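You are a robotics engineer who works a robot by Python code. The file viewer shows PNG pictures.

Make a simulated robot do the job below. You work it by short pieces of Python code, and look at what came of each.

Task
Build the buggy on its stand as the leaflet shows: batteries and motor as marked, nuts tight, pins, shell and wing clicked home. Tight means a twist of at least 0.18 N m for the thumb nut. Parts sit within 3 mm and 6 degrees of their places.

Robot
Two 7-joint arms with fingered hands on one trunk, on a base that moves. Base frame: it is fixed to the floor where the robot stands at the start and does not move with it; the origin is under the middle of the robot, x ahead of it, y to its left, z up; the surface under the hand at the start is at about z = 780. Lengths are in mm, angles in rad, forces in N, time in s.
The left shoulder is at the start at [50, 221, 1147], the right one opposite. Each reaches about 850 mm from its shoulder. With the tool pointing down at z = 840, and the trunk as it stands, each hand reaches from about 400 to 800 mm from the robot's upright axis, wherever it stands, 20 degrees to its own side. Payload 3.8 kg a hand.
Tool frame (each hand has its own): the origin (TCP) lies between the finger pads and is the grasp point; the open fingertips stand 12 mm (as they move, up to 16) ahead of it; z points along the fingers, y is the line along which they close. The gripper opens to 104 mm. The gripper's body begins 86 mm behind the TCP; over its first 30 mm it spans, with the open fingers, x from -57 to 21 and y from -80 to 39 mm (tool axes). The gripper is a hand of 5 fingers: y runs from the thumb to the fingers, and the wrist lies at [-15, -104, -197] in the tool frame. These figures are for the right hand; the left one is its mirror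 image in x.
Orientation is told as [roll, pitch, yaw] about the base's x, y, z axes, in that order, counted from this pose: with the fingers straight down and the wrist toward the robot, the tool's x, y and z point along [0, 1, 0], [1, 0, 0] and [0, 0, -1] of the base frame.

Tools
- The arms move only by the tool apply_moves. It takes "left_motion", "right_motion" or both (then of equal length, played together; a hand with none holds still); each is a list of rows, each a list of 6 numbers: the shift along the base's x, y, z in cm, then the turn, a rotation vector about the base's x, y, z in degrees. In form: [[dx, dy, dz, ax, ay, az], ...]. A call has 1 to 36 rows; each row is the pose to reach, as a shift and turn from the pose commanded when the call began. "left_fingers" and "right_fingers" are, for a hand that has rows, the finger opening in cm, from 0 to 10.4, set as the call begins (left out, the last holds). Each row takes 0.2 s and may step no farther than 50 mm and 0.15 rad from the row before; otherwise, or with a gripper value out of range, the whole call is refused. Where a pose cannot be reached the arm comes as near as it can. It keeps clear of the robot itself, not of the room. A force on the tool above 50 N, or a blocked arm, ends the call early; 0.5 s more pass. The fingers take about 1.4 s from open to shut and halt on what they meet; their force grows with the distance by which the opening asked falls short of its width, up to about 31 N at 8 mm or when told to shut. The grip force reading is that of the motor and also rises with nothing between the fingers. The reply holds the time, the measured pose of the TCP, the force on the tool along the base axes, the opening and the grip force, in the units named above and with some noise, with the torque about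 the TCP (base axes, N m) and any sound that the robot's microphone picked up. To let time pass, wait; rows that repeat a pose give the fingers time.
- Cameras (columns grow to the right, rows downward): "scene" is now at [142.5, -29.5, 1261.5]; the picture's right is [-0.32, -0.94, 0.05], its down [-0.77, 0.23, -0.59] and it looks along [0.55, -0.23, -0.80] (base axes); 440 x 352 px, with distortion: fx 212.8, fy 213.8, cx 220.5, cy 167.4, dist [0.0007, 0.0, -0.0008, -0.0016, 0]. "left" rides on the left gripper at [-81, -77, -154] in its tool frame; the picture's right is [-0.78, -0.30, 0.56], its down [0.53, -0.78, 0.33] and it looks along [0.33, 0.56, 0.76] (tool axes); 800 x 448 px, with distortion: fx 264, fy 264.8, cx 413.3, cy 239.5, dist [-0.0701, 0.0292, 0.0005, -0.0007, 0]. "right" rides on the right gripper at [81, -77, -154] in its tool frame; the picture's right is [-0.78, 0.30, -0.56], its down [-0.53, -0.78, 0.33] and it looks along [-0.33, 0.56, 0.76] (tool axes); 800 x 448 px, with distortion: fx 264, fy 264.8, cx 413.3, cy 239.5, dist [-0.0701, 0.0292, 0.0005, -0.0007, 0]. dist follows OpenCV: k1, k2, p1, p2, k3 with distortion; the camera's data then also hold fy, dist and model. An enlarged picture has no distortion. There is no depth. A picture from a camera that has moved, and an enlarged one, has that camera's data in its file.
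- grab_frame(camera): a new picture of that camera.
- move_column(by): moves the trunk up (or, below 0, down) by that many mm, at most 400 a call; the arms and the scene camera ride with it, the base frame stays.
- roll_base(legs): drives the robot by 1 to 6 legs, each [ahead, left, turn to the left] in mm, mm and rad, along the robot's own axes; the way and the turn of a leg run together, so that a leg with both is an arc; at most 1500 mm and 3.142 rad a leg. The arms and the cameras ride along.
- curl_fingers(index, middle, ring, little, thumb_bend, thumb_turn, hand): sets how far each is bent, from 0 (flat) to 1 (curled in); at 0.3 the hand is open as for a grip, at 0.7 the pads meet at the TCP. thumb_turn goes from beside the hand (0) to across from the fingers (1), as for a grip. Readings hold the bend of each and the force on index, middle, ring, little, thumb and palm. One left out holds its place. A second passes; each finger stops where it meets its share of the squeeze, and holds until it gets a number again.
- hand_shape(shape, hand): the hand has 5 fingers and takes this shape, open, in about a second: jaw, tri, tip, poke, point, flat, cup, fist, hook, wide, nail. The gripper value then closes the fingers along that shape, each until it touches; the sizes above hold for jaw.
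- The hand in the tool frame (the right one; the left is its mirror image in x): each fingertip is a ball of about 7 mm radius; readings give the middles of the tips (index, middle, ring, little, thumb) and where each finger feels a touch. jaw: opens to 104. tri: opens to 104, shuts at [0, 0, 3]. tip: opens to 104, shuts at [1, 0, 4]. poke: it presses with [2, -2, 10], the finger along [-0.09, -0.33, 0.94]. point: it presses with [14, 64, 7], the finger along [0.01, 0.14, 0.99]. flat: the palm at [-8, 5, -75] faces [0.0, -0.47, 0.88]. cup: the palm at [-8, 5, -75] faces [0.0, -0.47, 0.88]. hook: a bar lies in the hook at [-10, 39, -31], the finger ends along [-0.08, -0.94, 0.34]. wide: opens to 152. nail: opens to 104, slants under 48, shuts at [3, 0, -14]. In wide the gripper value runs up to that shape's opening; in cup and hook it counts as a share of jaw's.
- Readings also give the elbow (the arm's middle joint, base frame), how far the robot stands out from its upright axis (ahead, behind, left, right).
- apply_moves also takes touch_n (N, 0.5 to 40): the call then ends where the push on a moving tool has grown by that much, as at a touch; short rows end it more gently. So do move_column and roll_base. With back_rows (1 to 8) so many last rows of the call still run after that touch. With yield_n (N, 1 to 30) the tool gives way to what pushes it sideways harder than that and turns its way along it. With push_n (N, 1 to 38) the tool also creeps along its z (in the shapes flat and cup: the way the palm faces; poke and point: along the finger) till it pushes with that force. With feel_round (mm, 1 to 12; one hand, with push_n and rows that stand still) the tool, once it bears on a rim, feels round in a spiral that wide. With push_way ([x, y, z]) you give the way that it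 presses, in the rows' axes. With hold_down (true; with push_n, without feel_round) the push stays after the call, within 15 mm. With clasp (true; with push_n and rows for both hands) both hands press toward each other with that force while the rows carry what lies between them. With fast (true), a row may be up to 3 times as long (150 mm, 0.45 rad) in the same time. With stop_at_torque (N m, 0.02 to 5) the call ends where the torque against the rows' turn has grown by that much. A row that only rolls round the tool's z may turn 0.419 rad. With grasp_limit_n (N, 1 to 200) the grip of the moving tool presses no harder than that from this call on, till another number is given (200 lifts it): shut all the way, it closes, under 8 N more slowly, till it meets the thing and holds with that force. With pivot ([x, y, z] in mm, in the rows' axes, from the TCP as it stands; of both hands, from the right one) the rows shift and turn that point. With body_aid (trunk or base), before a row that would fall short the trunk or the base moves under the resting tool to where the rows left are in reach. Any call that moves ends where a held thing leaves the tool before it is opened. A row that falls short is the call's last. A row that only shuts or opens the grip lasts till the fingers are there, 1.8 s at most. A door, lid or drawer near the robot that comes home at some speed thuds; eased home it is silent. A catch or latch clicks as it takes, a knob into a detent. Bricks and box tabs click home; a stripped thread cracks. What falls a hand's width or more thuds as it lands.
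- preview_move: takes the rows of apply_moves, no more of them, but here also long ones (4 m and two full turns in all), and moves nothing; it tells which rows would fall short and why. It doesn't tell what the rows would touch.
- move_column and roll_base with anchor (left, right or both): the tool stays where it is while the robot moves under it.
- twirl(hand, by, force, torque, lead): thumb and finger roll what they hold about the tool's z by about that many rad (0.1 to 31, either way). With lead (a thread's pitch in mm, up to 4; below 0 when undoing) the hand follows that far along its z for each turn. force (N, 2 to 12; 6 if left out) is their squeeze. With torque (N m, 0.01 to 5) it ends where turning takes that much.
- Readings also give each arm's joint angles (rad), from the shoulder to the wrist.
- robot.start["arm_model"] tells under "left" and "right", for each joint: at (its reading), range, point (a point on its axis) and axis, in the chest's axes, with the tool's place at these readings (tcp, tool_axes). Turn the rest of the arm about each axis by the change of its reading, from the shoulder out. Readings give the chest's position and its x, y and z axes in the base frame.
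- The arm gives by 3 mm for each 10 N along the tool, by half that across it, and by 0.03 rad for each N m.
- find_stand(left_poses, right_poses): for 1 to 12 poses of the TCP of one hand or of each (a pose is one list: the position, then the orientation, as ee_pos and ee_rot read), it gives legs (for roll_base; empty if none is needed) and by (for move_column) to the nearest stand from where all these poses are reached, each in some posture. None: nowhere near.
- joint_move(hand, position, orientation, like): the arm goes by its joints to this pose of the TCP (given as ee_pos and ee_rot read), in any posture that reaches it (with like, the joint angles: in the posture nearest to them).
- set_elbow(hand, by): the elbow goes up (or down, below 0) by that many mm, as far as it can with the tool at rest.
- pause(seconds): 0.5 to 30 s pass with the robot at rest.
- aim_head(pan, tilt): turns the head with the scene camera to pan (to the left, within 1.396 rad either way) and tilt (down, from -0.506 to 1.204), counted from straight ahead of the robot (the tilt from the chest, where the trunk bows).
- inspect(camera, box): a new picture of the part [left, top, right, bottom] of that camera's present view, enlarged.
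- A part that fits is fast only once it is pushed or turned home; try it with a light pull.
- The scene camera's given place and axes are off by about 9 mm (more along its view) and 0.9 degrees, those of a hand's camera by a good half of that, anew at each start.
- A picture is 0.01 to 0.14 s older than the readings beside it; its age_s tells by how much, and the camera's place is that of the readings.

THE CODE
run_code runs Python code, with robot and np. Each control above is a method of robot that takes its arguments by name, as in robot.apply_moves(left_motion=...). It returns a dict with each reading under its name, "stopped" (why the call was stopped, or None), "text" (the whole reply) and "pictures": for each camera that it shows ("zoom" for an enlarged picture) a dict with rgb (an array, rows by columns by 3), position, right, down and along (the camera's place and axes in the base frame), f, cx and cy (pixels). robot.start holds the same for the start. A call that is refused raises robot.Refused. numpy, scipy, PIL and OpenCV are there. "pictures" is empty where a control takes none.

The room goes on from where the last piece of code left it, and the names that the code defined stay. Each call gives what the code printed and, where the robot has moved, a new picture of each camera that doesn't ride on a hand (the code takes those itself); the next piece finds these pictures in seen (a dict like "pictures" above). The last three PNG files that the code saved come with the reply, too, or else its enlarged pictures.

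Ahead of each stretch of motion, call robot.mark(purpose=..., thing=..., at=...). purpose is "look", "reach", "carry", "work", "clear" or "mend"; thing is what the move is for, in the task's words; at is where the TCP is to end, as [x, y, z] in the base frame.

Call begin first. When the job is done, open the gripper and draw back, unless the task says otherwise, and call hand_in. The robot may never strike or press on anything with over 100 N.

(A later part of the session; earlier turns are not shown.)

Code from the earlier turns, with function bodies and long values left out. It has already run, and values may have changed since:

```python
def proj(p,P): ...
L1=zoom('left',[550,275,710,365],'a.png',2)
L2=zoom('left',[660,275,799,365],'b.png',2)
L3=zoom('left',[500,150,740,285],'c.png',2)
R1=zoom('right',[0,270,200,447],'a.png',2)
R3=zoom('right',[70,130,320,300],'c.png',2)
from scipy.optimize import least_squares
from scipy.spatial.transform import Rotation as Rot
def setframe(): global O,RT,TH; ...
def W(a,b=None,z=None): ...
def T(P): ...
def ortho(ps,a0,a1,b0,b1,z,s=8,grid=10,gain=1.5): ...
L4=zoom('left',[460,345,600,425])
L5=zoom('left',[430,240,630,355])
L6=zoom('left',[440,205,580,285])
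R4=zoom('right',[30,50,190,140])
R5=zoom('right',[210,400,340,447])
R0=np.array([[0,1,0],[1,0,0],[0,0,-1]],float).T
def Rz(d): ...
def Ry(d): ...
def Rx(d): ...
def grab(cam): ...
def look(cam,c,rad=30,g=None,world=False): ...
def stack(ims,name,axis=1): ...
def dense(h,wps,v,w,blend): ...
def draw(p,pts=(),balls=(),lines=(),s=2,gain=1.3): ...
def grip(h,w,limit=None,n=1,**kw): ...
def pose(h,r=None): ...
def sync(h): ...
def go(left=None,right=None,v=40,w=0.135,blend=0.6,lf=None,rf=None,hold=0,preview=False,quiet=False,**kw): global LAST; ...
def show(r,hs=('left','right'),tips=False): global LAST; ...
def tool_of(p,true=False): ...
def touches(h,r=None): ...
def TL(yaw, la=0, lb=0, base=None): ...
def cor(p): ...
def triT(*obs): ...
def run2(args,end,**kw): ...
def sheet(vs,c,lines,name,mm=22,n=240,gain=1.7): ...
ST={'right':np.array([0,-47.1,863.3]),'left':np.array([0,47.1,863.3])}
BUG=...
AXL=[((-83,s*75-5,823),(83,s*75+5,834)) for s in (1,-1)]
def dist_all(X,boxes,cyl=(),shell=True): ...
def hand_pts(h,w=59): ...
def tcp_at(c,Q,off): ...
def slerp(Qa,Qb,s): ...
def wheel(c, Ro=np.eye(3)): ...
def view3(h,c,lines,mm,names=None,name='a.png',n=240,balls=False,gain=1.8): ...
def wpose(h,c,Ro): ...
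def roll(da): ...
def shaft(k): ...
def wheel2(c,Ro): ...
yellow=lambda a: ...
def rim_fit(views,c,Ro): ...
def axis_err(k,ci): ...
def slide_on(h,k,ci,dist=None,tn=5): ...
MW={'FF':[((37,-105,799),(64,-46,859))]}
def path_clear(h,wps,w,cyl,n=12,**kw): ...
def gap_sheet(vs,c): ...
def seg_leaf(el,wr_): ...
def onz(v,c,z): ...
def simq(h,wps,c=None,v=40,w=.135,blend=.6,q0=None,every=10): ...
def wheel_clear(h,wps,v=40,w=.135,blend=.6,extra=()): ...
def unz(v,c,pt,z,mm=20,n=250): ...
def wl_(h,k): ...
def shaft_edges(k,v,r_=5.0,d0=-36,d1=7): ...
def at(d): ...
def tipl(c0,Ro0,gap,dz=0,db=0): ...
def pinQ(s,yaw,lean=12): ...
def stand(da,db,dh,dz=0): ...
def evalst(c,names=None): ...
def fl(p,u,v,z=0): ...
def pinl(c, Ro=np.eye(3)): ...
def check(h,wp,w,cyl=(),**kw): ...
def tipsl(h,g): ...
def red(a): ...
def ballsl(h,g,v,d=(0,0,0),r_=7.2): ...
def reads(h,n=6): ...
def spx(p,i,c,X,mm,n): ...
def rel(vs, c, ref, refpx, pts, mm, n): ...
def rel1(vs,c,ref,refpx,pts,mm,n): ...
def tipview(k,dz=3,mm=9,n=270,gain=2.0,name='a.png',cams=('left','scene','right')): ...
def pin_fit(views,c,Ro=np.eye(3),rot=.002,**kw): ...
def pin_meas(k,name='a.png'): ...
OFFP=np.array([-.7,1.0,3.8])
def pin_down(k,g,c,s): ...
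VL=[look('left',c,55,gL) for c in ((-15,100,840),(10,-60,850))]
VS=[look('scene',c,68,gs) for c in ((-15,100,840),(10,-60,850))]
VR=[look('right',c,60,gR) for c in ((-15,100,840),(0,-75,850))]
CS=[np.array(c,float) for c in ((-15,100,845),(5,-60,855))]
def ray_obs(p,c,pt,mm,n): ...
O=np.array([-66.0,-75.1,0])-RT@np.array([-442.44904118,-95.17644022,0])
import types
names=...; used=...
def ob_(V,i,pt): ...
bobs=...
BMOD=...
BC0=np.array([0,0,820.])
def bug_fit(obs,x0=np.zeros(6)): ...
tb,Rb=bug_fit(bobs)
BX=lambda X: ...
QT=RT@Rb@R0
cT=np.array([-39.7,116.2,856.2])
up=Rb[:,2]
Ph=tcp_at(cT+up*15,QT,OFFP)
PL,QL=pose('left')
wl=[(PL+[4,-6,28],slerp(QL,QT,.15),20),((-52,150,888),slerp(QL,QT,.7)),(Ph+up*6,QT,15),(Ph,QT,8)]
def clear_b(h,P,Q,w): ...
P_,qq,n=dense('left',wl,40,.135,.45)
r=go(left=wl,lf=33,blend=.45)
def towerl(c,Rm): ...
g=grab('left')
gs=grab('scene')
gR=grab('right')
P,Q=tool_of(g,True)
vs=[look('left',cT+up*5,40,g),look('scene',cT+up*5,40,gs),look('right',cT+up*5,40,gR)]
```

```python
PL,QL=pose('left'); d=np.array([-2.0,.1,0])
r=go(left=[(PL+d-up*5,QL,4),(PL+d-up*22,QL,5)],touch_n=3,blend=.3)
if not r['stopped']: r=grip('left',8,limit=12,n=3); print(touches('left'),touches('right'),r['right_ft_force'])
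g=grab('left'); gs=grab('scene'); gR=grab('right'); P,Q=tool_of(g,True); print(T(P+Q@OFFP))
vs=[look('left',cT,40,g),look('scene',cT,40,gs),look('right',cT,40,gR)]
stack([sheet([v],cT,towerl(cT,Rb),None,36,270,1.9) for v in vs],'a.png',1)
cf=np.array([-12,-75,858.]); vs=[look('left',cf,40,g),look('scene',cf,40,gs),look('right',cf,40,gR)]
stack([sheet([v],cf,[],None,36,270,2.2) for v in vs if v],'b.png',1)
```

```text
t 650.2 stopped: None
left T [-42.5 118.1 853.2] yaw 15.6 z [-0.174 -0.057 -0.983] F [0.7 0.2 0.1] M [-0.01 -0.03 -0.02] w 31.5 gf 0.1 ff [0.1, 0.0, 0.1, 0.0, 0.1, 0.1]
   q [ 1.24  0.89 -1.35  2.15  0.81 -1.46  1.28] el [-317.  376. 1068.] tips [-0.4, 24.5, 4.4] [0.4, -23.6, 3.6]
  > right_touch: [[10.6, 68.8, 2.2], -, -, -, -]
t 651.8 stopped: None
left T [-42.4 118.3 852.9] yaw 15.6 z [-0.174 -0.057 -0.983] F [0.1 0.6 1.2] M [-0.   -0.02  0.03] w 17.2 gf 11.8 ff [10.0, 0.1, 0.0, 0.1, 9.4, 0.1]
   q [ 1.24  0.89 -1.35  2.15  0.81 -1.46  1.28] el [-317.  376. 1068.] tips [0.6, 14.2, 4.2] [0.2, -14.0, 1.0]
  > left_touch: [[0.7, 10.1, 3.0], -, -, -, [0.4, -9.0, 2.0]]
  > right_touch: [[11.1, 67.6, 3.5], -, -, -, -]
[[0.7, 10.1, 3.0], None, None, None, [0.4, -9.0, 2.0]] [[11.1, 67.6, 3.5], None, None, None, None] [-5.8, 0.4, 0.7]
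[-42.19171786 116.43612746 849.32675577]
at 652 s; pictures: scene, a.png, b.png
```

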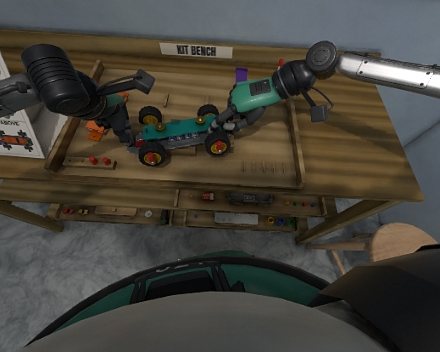

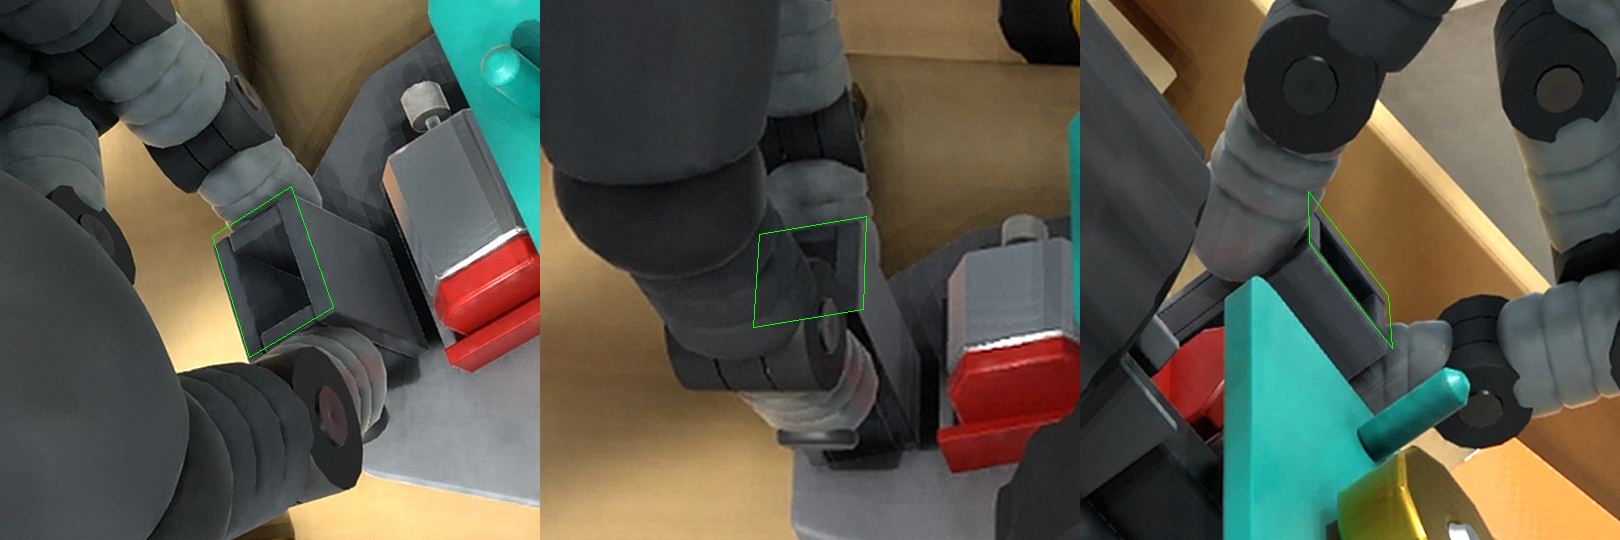

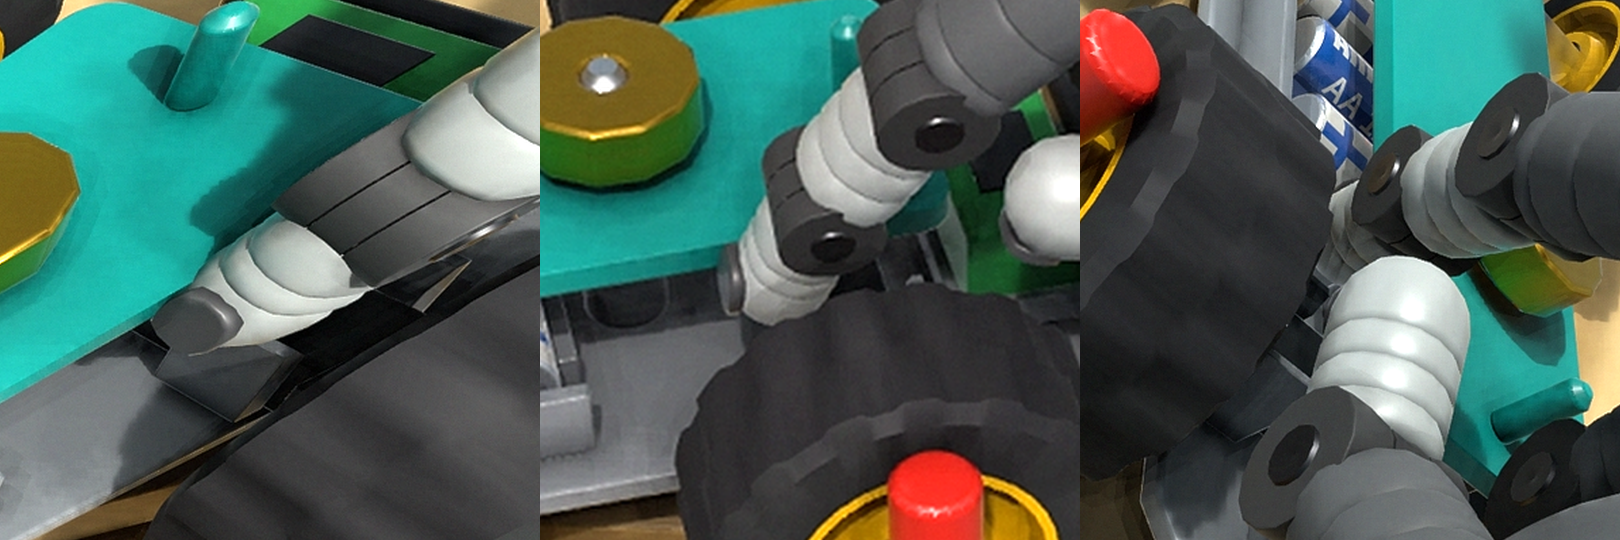

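```python
FL=np.array([36,-40,819.8]); F0=BX(FL); print(F0)
def bpose(s,rho=None):
    R_=Rz(15.8*(1-s))@Rx(-.4*(1-s))@Ry(10.9-2.9*s if rho is None else rho); F=F0+(np.array([35.8,-40,819.8])-F0)*s
    return lambda X:F+R_@(np.array(X,float)-FL),R_
B0,Rb0=bpose(0); PL0,QL0=pose('left'); PR0,QR0=pose('right')
locL=FL+Rb0.T@(PL0-F0); DK=np.array([-22.5,-68,848.])
def hands(s,rho=None,rel=0):
    B,R_=bpose(s,rho); return (B(locL),RT@R_@Rb0.T@RT.T@QL0),(PR0+B(DK)-B0(DK)-rel*np.array([1,0,0]),QR0)
for s in (0,.25,.5,.75,1): 
    B,_=bpose(s); print(s,hands(s)[0][0].round(1),(hands(s)[1][0]-PR0).round(1),'tail',B((15,133,821)).round(1),'nose',B((-15,-122,821)).round(1))
def run_s(ss,rels,rhos=None,v=3.0,**kw):
    hs=[hands(s,None if rhos is None else rhos[i],rels[i]) for i,s in enumerate(ss)]; args={}; end={}
    for j,h in enumerate(('left','right')):
        P,Q=pose(h); args[h+'_motion']=[[float(x) for x in (*((W(x[j][0])-W(P))/10),*np.degrees(Rot.from_matrix(x[j][1]@Q.T).as_rotvec()))] for x in hs]; end[h]=(W(hs[-1][j][0]),hs[-1][j][1])
    return run2(args,end,**kw)
r=run_s(np.linspace(0,.5,10)[1:],np.minimum(np.arange(1,10)*1.0,2.5),touch_n=8); print(touches('left'),touches('right'))
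gs=grab('scene'); g=grab('left')
def bugl(B):
    return [W(np.array([B(x) for x in ((22.5,89,850.7),(-22.5,89,850.7),(-22.5,-89,850.7),(22.5,-89,850.7),(22.5,89,850.7))])),W(np.array([B((-36,100,822.8)),B((-36,-100,822.8))]))]+[W(np.array([B((0,b,850.7)),B((0,b,863.5))])) for b in (79.7,-79.7)]
vB=look('scene',(0,0,835),140,gs); draw(vB,lines=bugl(bpose(.5)[0]),s=3,gain=1.8).save('a.png')
vB=look('left',(10,30,835),110,g); draw(vB,lines=bugl(bpose(.5)[0]),s=1.6,gain=1.8).save('b.png')
```

```text
[ 34.69773595 -32.35557476 820.18875219]
0 [-43.4 116.5 853.2] [ 0.  0. -0.] tail [-32.  128.6 824.1] nose [   9.  -124.8  831.6]
0.25 [-33.1 119.5 853. ] [-2.9  1.  -0.8] tail [-20.6 130.9 824.1] nose [   2.9 -124.7  830.7]
0.5 [-22.5 121.8 852.7] [-5.6  2.1 -1.6] tail [ -8.9 132.4 824. ] nose [  -3.1 -124.3  829.8]
0.75 [-11.6 123.4 852.5] [-8.1  3.6 -2.4] tail [  3.1 133.1 824. ] nose [  -8.9 -123.3  829. ]
1 [ -0.5 124.3 852.2] [-10.3   5.2  -3.3] tail [ 15.2 133.  823.9] nose [ -14.5 -122.   828.1]
t 654.1 stopped: None
left T [-19.9 123.4 852. ] yaw 7.8 z [-0.162 -0.025 -0.986] F [-1.1 -0.4  0.2] M [ 0.   -0.04 -0.02] w 16.6 gf 12.2 ff [9.7, 0.0, 0.0, 0.1, 10.6, 0.1]
   q [ 1.25  0.88 -1.35  2.08  0.83 -1.36  1.1 ] el [-312.  375. 1067.] tips [-0.2, 13.9, 2.6] [0.2, -14.0, 1.0]
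right T [   0.6 -128.2  846.8] yaw 95.6 z [ 0.006  0.214 -0.977] F [-1.4  0.1 -0.7] M [-0.02 -0.03  0.16] w 96.1 gf 0.1 ff [1.8, 0.0, 0.0, 0.1, 0.1, 0.1]
   q [ 1.27  1.2  -1.47  1.97  2.02 -0.73 -1.05] el [-165. -527. 1098.] tips [13.7, 62.7, 0.6] [18.0, 31.1, -26.7]
  > left_touch: [[-0.6, 8.7, 3.4], -, -, -, [0.0, -9.6, 2.3]]
  > right_touch: [[10.9, 63.7, 2.3], -, -, -, -]
[[-0.6, 8.7, 3.4], None, None, None, [0.0, -9.6, 2.3]] [[10.9, 63.7, 2.3], None, None, None, None]
at 654 s; pictures: scene, a.png, b.png
```

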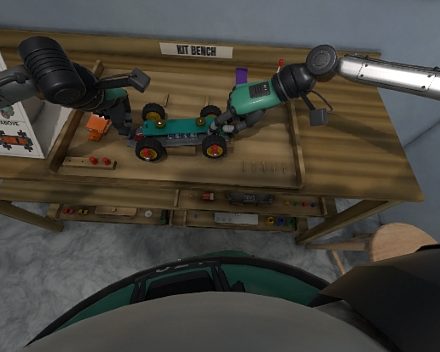

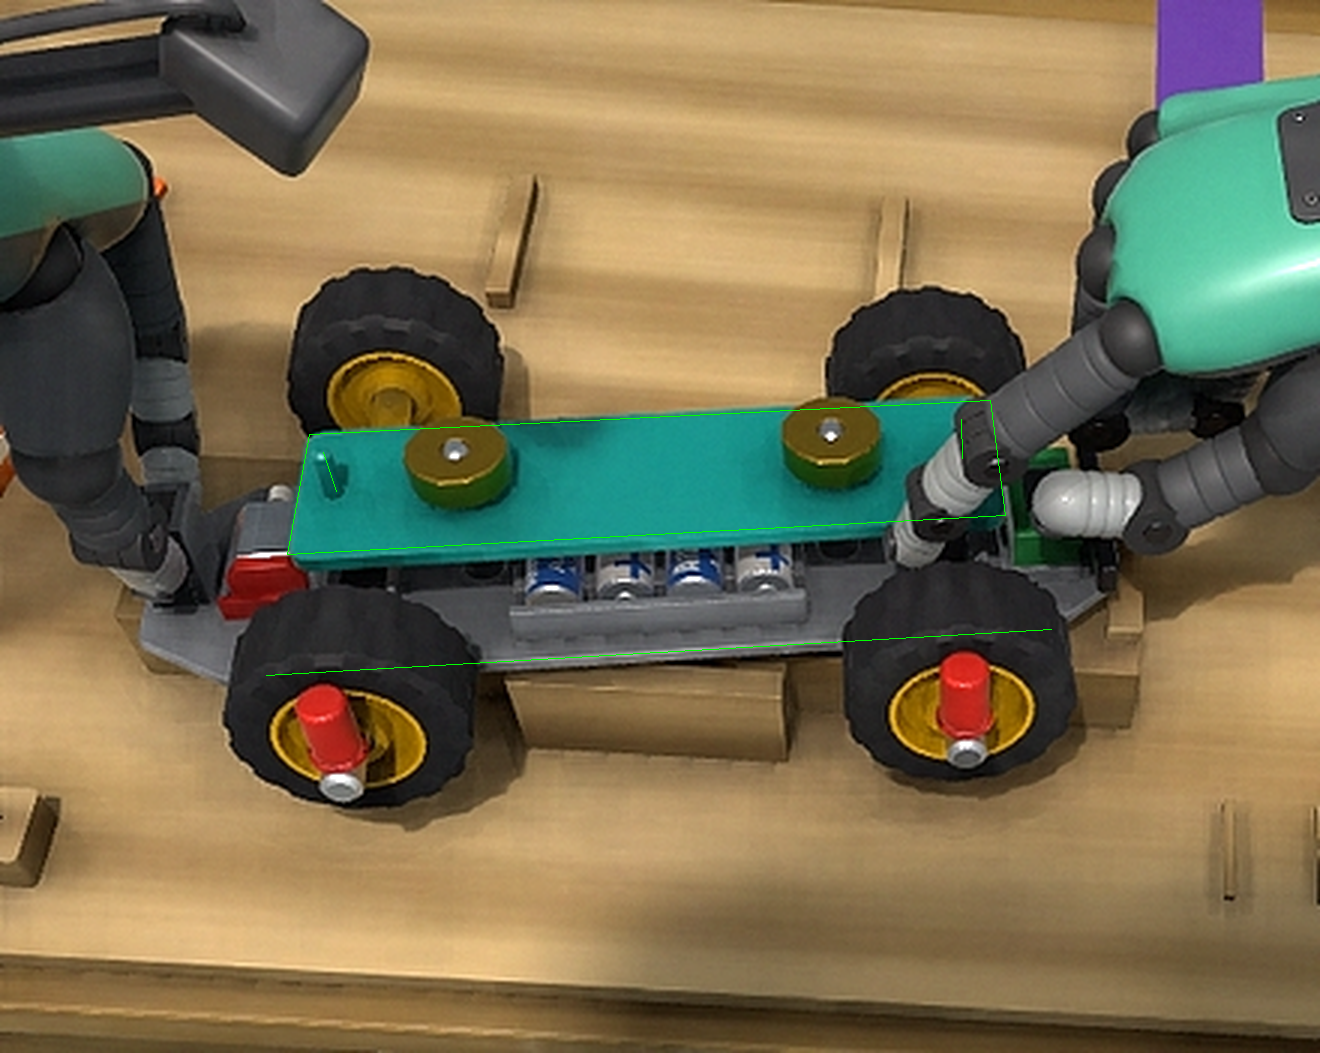

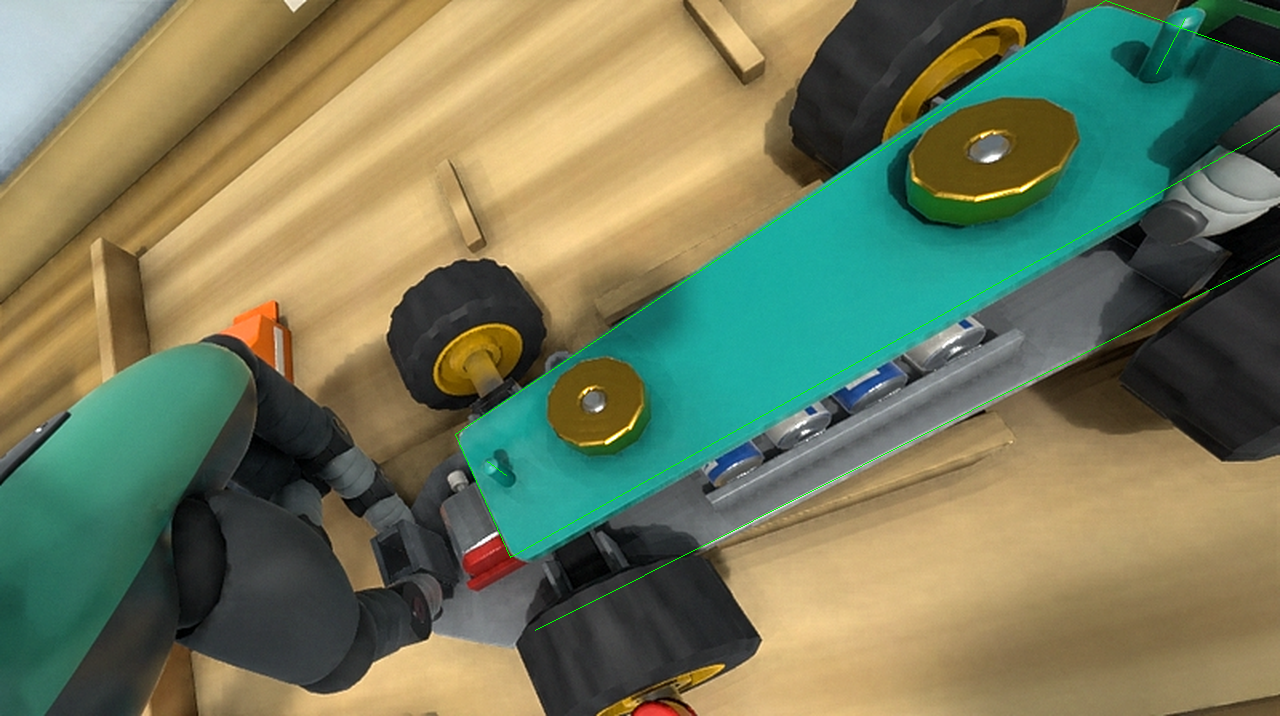

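```python
ss=list(np.linspace(.5,1,9)[1:])+[1]*5; rh=[None]*8+[6.6,5,3.3,1.5,0]; rl=[2.5]*8+[2.5,2.7,3,3.3,3.6]
r=run_s(ss,rl,rh,touch_n=8); print(touches('left'),touches('right'))
gs=grab('scene'); g=grab('left'); gR=grab('right')
vB=look('scene',(0,0,835),140,gs); draw(vB,lines=bugl(bpose(1,0)[0]),s=3,gain=1.8).save('a.png')
vB=look('left',(10,30,835),110,g); draw(vB,lines=bugl(bpose(1,0)[0]),s=1.6,gain=1.8).save('b.png')
cf=np.array([-28,-70,848.]); vs=[look('left',cf,40,g),look('scene',cf,40,gs),look('right',cf,40,gR)]
stack([sheet([v],cf,[],None,30,270,2.4) for v in vs if v],'c.png',1)
```

```text
t 656.5 stopped: stopped in row 9 (left hand): the force on the tool changed by as much as was asked; the commanded pose now lies on the row's line, as far along as the tool got
left T [ -4.9 124.7 851.6] yaw 0.8 z [-0.141  0.001 -0.99 ] F [-5.5 -0.9  0.9] M [-0.    0.01  0.01] w 15.9 gf 12.0 ff [6.5, 0.0, 0.1, 0.0, 12.6, 0.0]
   q [ 1.26  0.88 -1.34  2.03  0.86 -1.28  0.95] el [-313.  374. 1069.] tips [-1.4, 11.2, 3.4] [-0.6, -17.3, 3.2]
right T [  -2.8 -126.8  845.4] yaw 95.4 z [ 0.007  0.215 -0.977] F [-0.7 -0.7 -0.7] M [0.   0.05 0.03] w 96.1 gf 0.0 ff [0.3, 0.0, 0.0, 0.0, 0.1, 0.1]
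   q [ 1.27  1.2  -1.47  1.98  2.01 -0.72 -1.03] el [-165. -527. 1098.] tips [12.8, 62.7, -1.0] [18.0, 31.1, -26.7]
  > left_touch: [[-1.5, 7.3, 2.6], -, -, -, [0.2, -12.1, 3.4]]
  > stopped in row 9 (left hand): the force on the tool changed by as much as was asked; the commanded pose now lies on the row's line, as far along as the tool got
[[-1.5, 7.3, 2.6], None, None, None, [0.2, -12.1, 3.4]] None
at 656 s; pictures: scene, a.png, b.png, c.png
```

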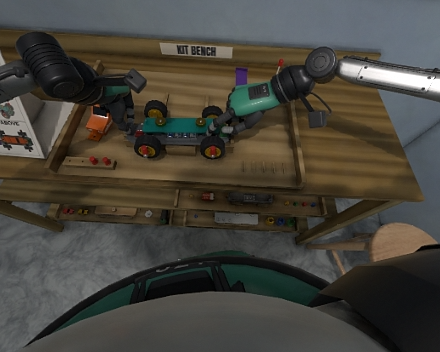

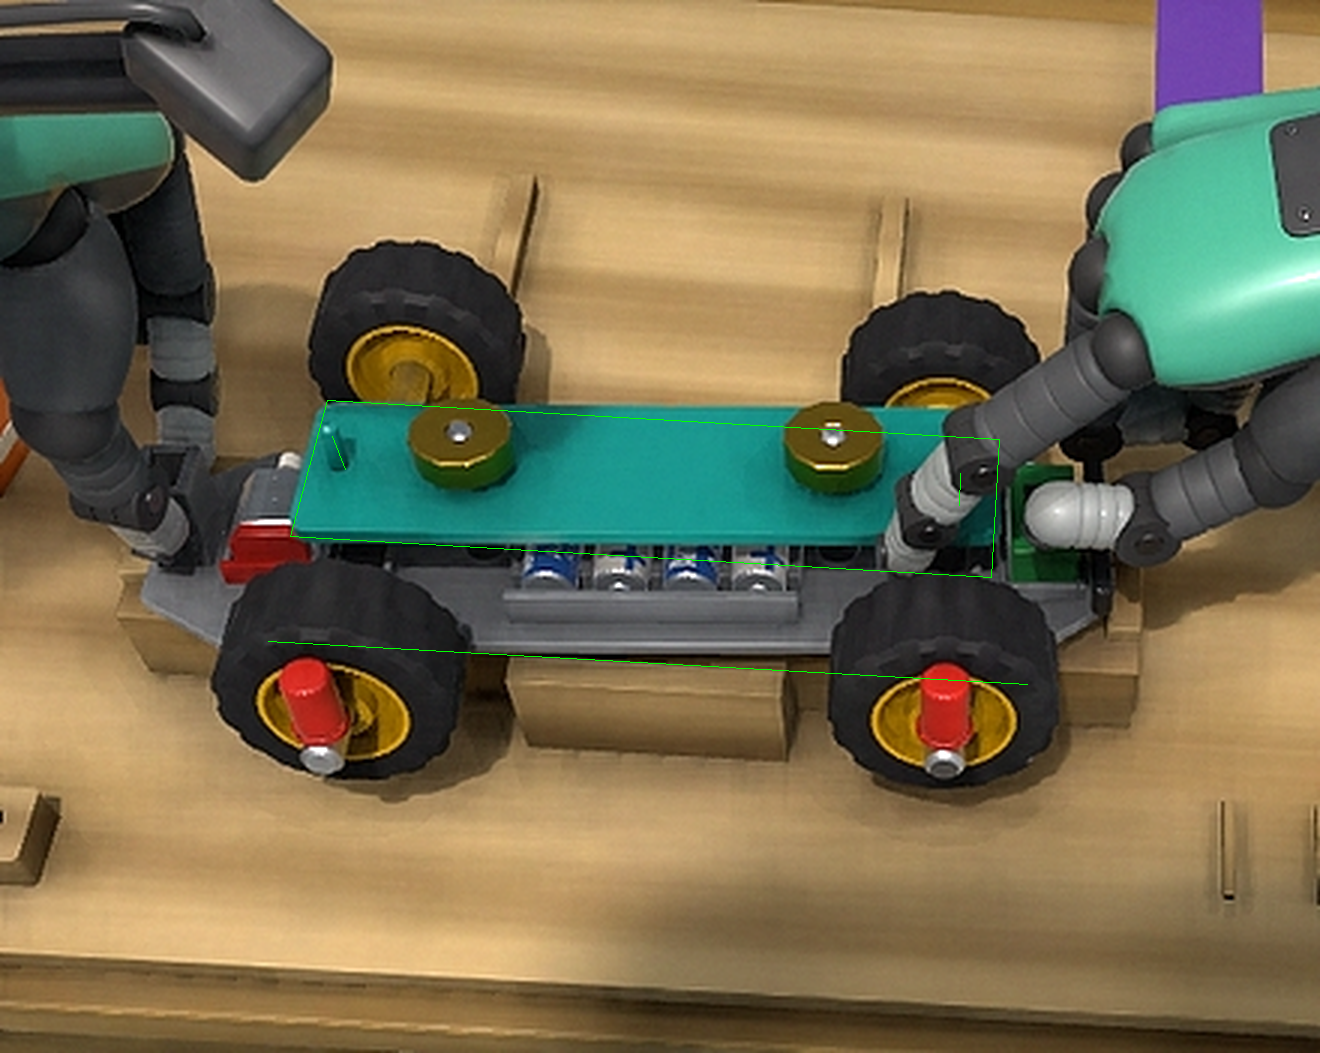

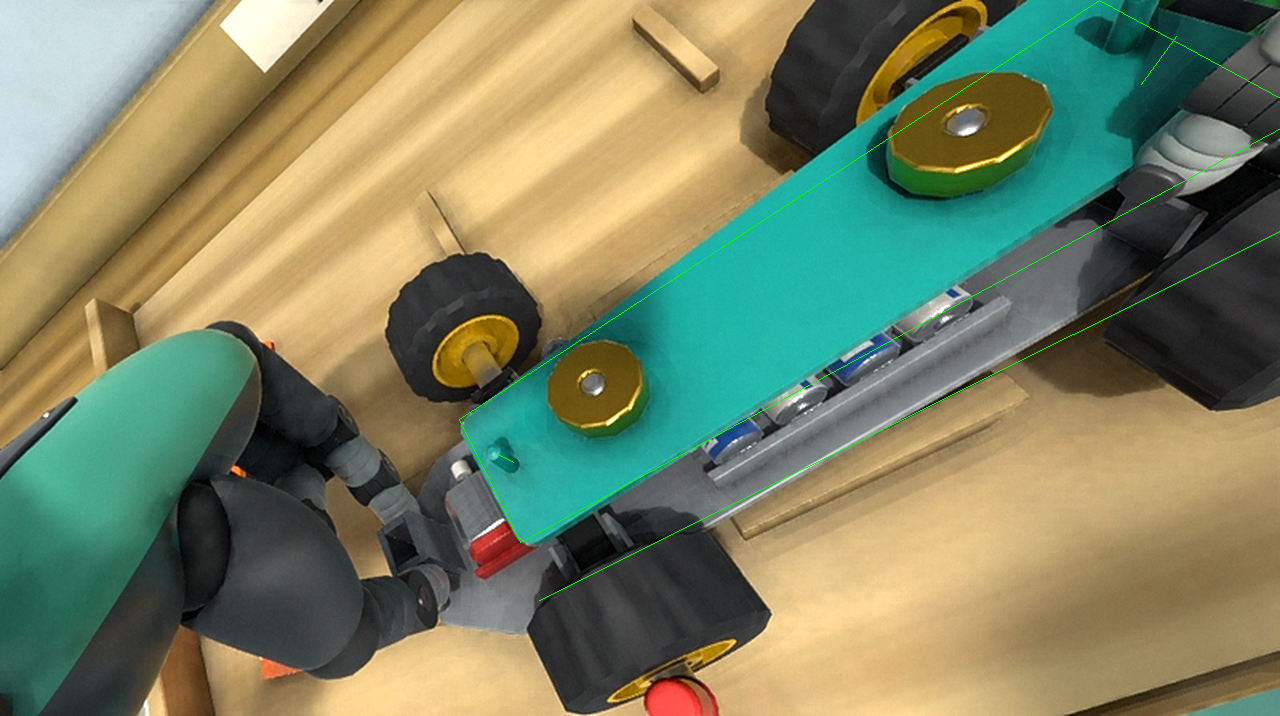

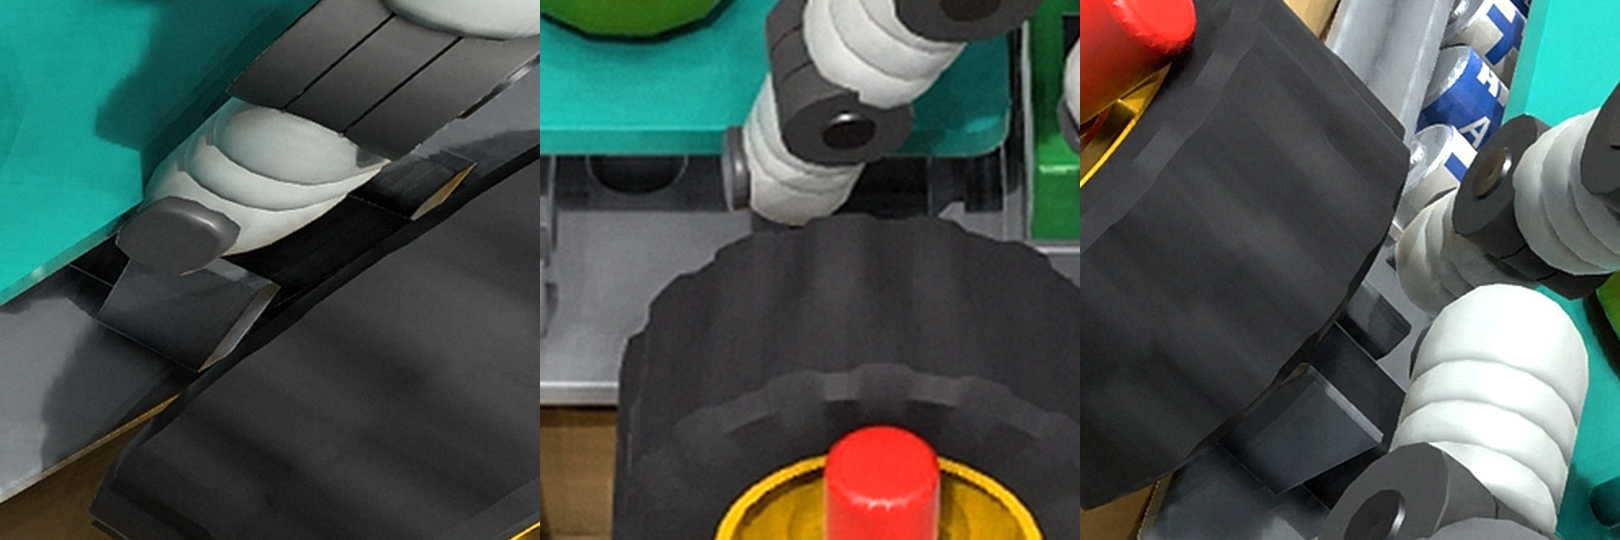

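```python
CS=[np.array(c,float) for c in ((-5,105,838),(0,-90,838))]
VL=[look('left',c,55,g) for c in CS]; VS=[look('scene',c,68,gs) for c in CS]; VR=[look('right',c,60,gR) for c in CS]
sheet([VL[0],VS[0]],CS[0],[],'a.png',62,400,2.1); sheet([VR[1],VS[1]],CS[1],[],'b.png',62,400,2.3)
stack([sheet([VR[0]],CS[0],[],None,62,400,1.9),sheet([look('left',(25,0,835),70,g)],np.array([25,0,835.]),[],None,62,400,2.2)],'c.png',1)
print(ST if 'ST' in globals() else None)
```

```text
{'right': array([  0. , -47.1, 863.3]), 'left': array([  0. ,  47.1, 863.3])}
at 656 s; pictures: a.png, b.png, c.png
```

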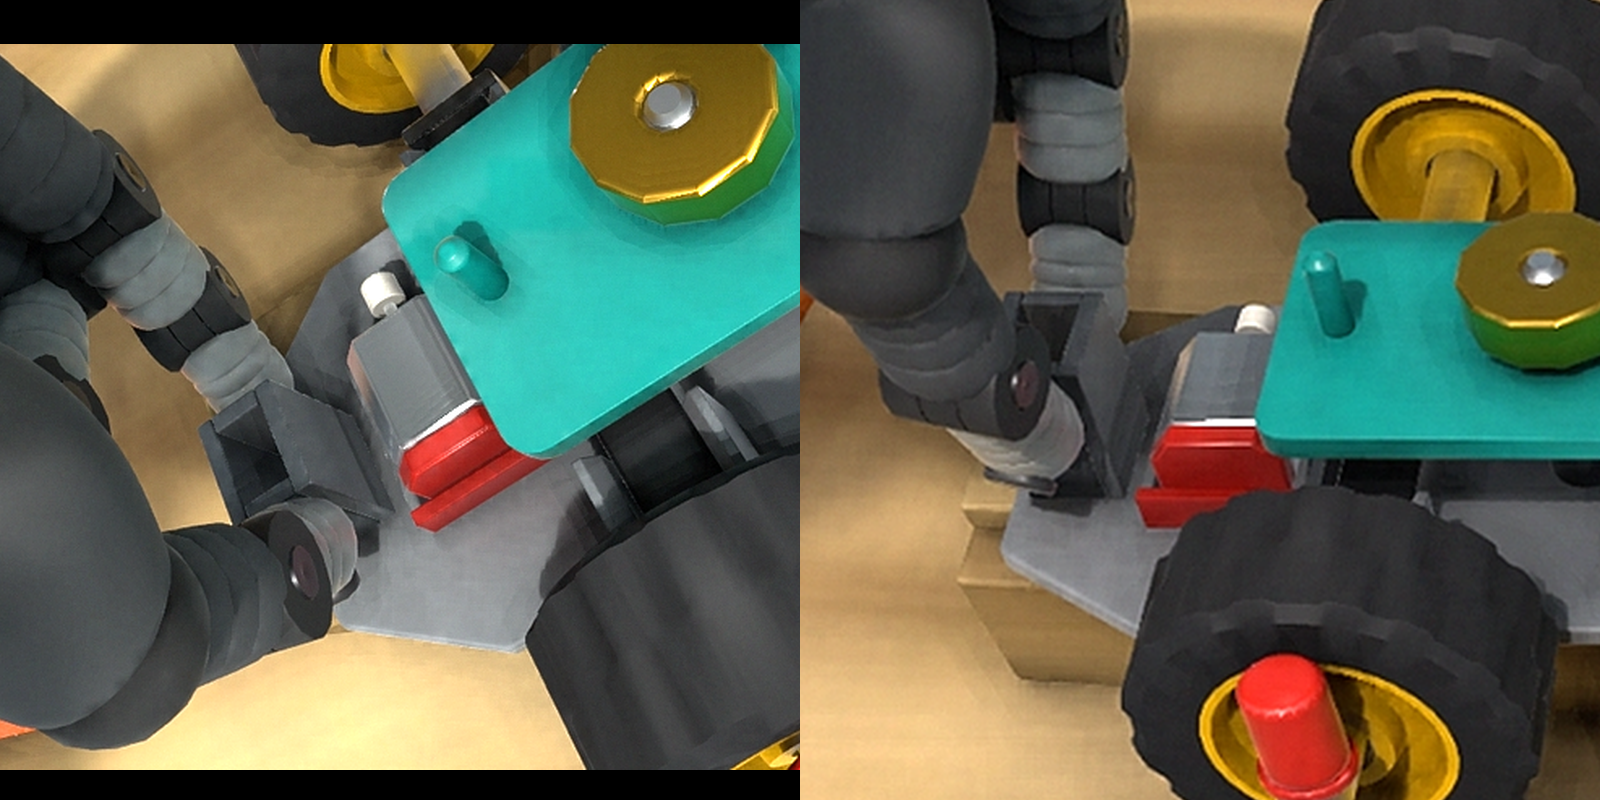

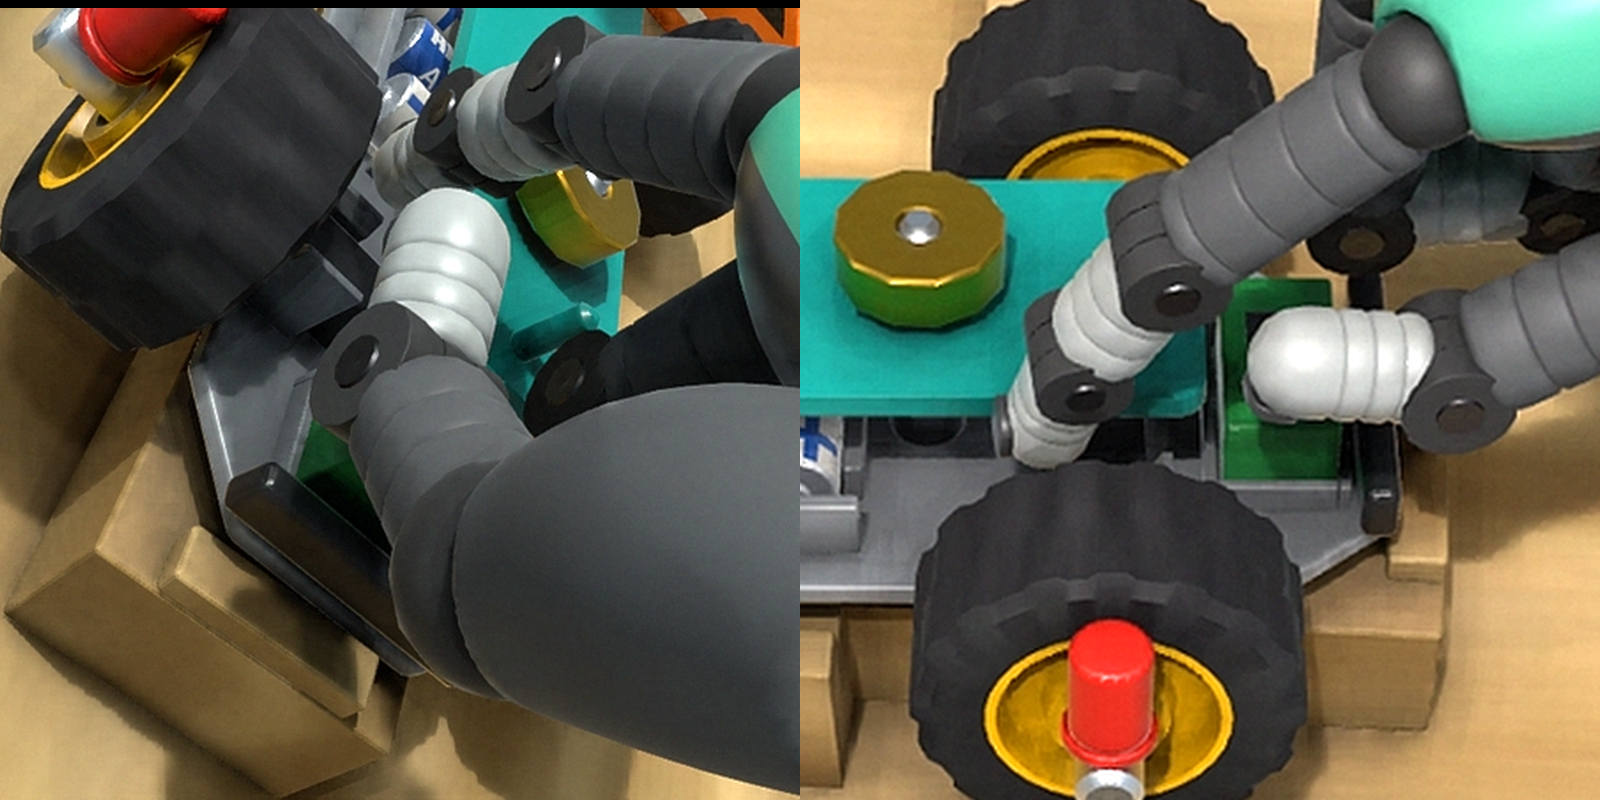

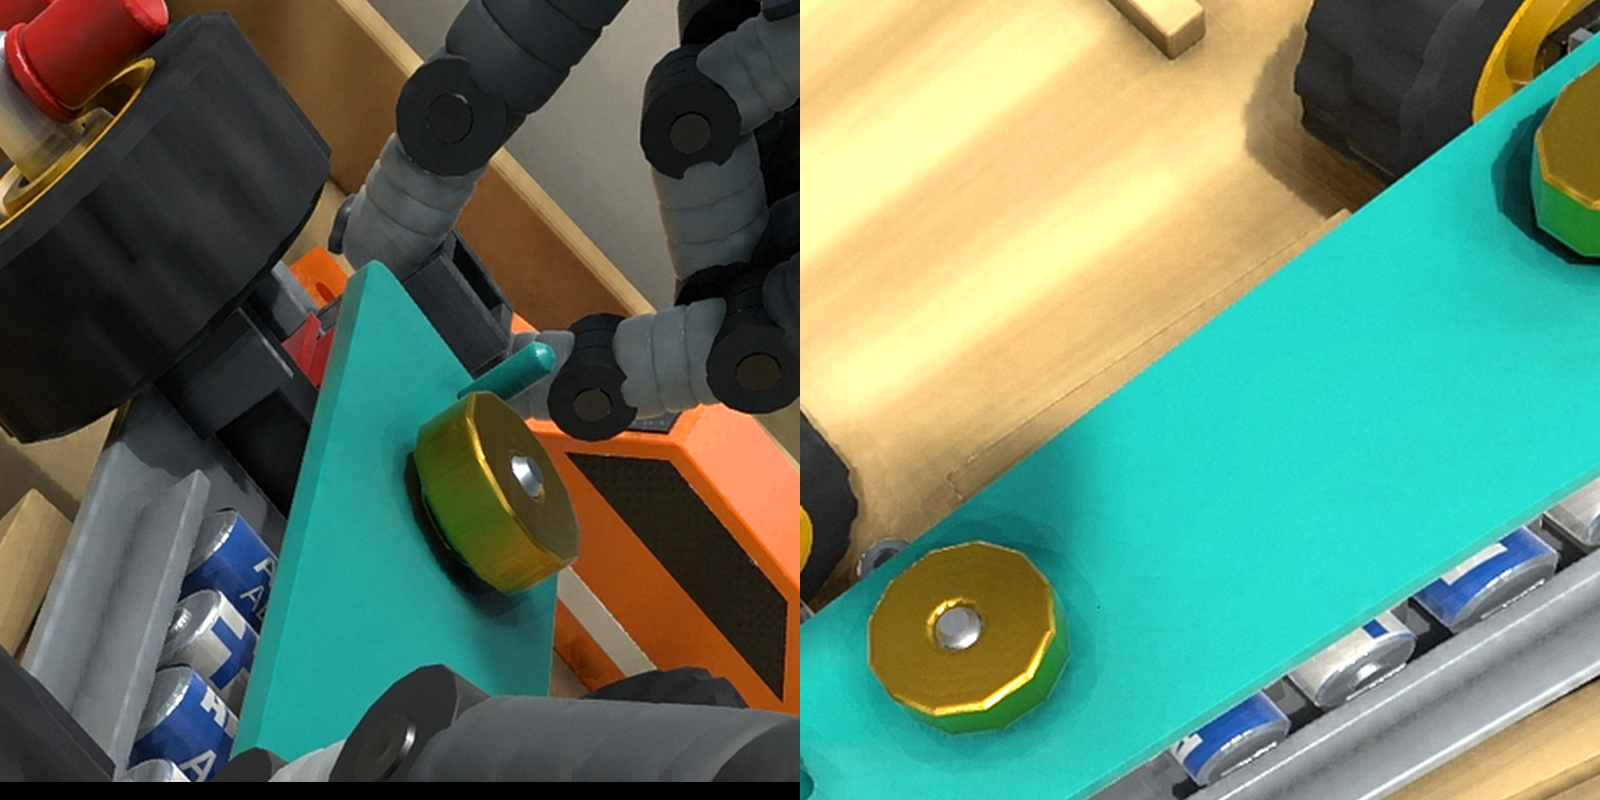

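```python
bobs={'pegR':[ob_(VL,0,(450,254)),ob_(VS,0,(1323,262)),ob_(VR,0,(541,354))],'studR':[ob_(VL,0,(667,102)),ob_(VS,0,(1543,268)),ob_(VR,0,(528,478))],
     'studF':[ob_(VS,1,(917,226)),ob_(VR,1,(596,181))],'pegF':[ob_(VR,1,(589,315))],'pinFN':[ob_(VS,1,(1112,642))],'pinRN':[ob_(VS,0,(1280,682))]}
for k,o in bobs.items():
    if len(o)>1: print(k,triT(*o).round(1))
tb,Rb=bug_fit(bobs); BX=lambda X:BC0+tb+(np.array(X,float)-BC0)@Rb.T
for n,X in dict(mid_far=(36,-36,819.8),mid_far2=(36,36,819.8),mid_near=(-36,-36,819.8),mid_near2=(-36,36,819.8),nose=(0,-120,819.8),tail=(0,133,819.8),tower=(0,124.5,850),deckedge=(-22.5,-70,850.7)).items(): print(n,BX(X).round(1))
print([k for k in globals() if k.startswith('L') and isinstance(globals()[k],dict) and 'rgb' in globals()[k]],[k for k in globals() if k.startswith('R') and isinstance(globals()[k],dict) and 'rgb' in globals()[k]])
ortho([L1,L2,L3,L4,L5,L6,R1,R3,R4,R5],-60,60,-150,160,826,5).save('a.png')
```

```text
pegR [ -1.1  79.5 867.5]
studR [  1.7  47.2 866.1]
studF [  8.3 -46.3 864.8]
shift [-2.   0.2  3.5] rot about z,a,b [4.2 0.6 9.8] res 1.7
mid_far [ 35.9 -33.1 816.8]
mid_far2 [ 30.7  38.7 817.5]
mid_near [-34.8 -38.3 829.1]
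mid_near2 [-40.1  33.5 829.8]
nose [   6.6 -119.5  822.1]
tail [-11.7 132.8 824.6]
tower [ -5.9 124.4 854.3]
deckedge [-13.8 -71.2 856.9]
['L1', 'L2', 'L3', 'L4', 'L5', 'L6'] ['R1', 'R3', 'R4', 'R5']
at 656 s; pictures: a.png
```

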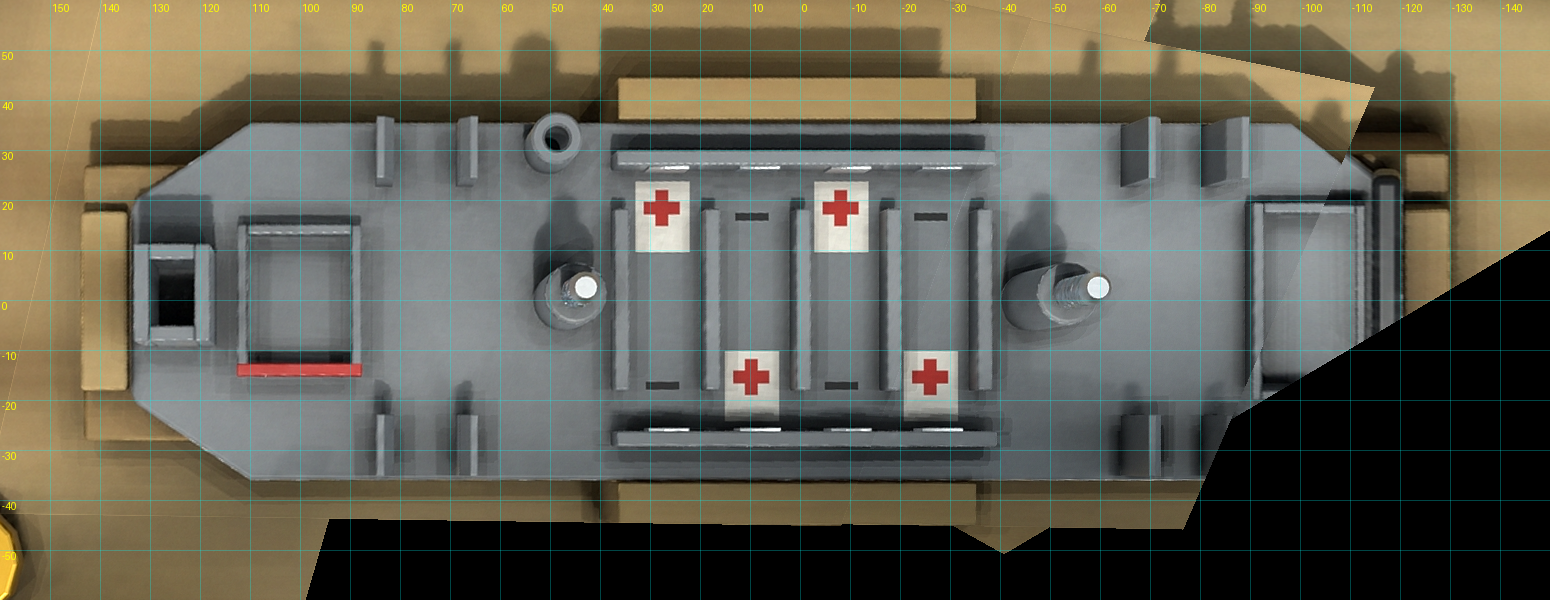

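```python
sync('left'); sync('right'); PL,QL=pose('left'); PR,QR=pose('right'); OFFC=np.array([0,.1,3.])
pc=T(W(PL)+QL@OFFC); print(pc)
def lp(c,roll,yaw=0): Q=TL(yaw,roll); return tcp_at(np.array(c,float),Q,OFFC),Q
r=go(right=[(PR+[-1.2,0,3],QR,2),(PR+[-1.5,0,16],QR,6)],touch_n=3,blend=.2); print(touches('right'))
wl=[(*lp(pc+[-2.5,0,1.2],7,1),1.3),(*lp(pc+[-2.5,0,3],5,1),1.3),(*lp([1.2,pc[1],pc[2]+2.2],4,0),1.5)]
r=go(left=wl,touch_n=5,blend=.2); print(touches('left'))
gs=grab('scene'); g=grab('left'); gR=grab('right'); B1=lambda X:np.array(X,float)
vB=look('scene',(0,0,835),140,gs); draw(vB,lines=bugl(B1),s=3,gain=1.8).save('a.png')
vB=look('left',(10,30,835),110,g); draw(vB,lines=bugl(B1),s=1.6,gain=1.8).save('b.png')
```

```text
[ -5.24231989 124.70796065 848.61573217]
t 658.0 stopped: None
right T [  -3.  -126.9  861.5] yaw 95.3 z [ 0.006  0.214 -0.977] F [ 0.2 -0.  -0.8] M [ 0.01 -0.02  0.02] w 0.0 gf 0.1 ff [0.0, 0.0, 0.0, 0.1, 0.0, 0.1]
   q [ 1.29  1.22 -1.45  2.    2.01 -0.74 -1.  ] el [-168. -531. 1102.] tips [14.3, 63.1, 0.4] [18.0, 31.1, -26.7]
  > left_touch: [[-2.5, 6.5, 3.6], -, -, -, [-1.1, -11.3, 2.7]]
None
t 660.0 stopped: stopped in row 7 (left hand): the force on the tool changed by as much as was asked; the commanded pose now lies on the row's line, as far along as the tool got
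left T [ -7.8 125.7 853.4] yaw 1.0 z [-0.092  0.006 -0.996] F [-3.4 -2.4 -0.1] M [-0.02 -0.01 -0.02] w 14.0 gf 12.7 ff [8.5, 0.0, 0.1, 0.0, 12.1, 0.0]
   q [ 1.24  0.91 -1.34  2.08  0.8  -1.26  0.99] el [-317.  377. 1068.] tips [-1.2, 12.9, 4.0] [-1.4, -14.6, 3.1]
  > left_touch: [[-2.1, 8.6, 3.9], -, -, -, [-1.6, -9.7, 2.8]]
  > stopped in row 7 (left hand): the force on the tool changed by as much as was asked; the commanded pose now lies on the row's line, as far along as the tool got
[[-2.1, 8.6, 3.9], None, None, None, [-1.6, -9.7, 2.8]]
at 660 s; pictures: scene, a.png, b.png
```

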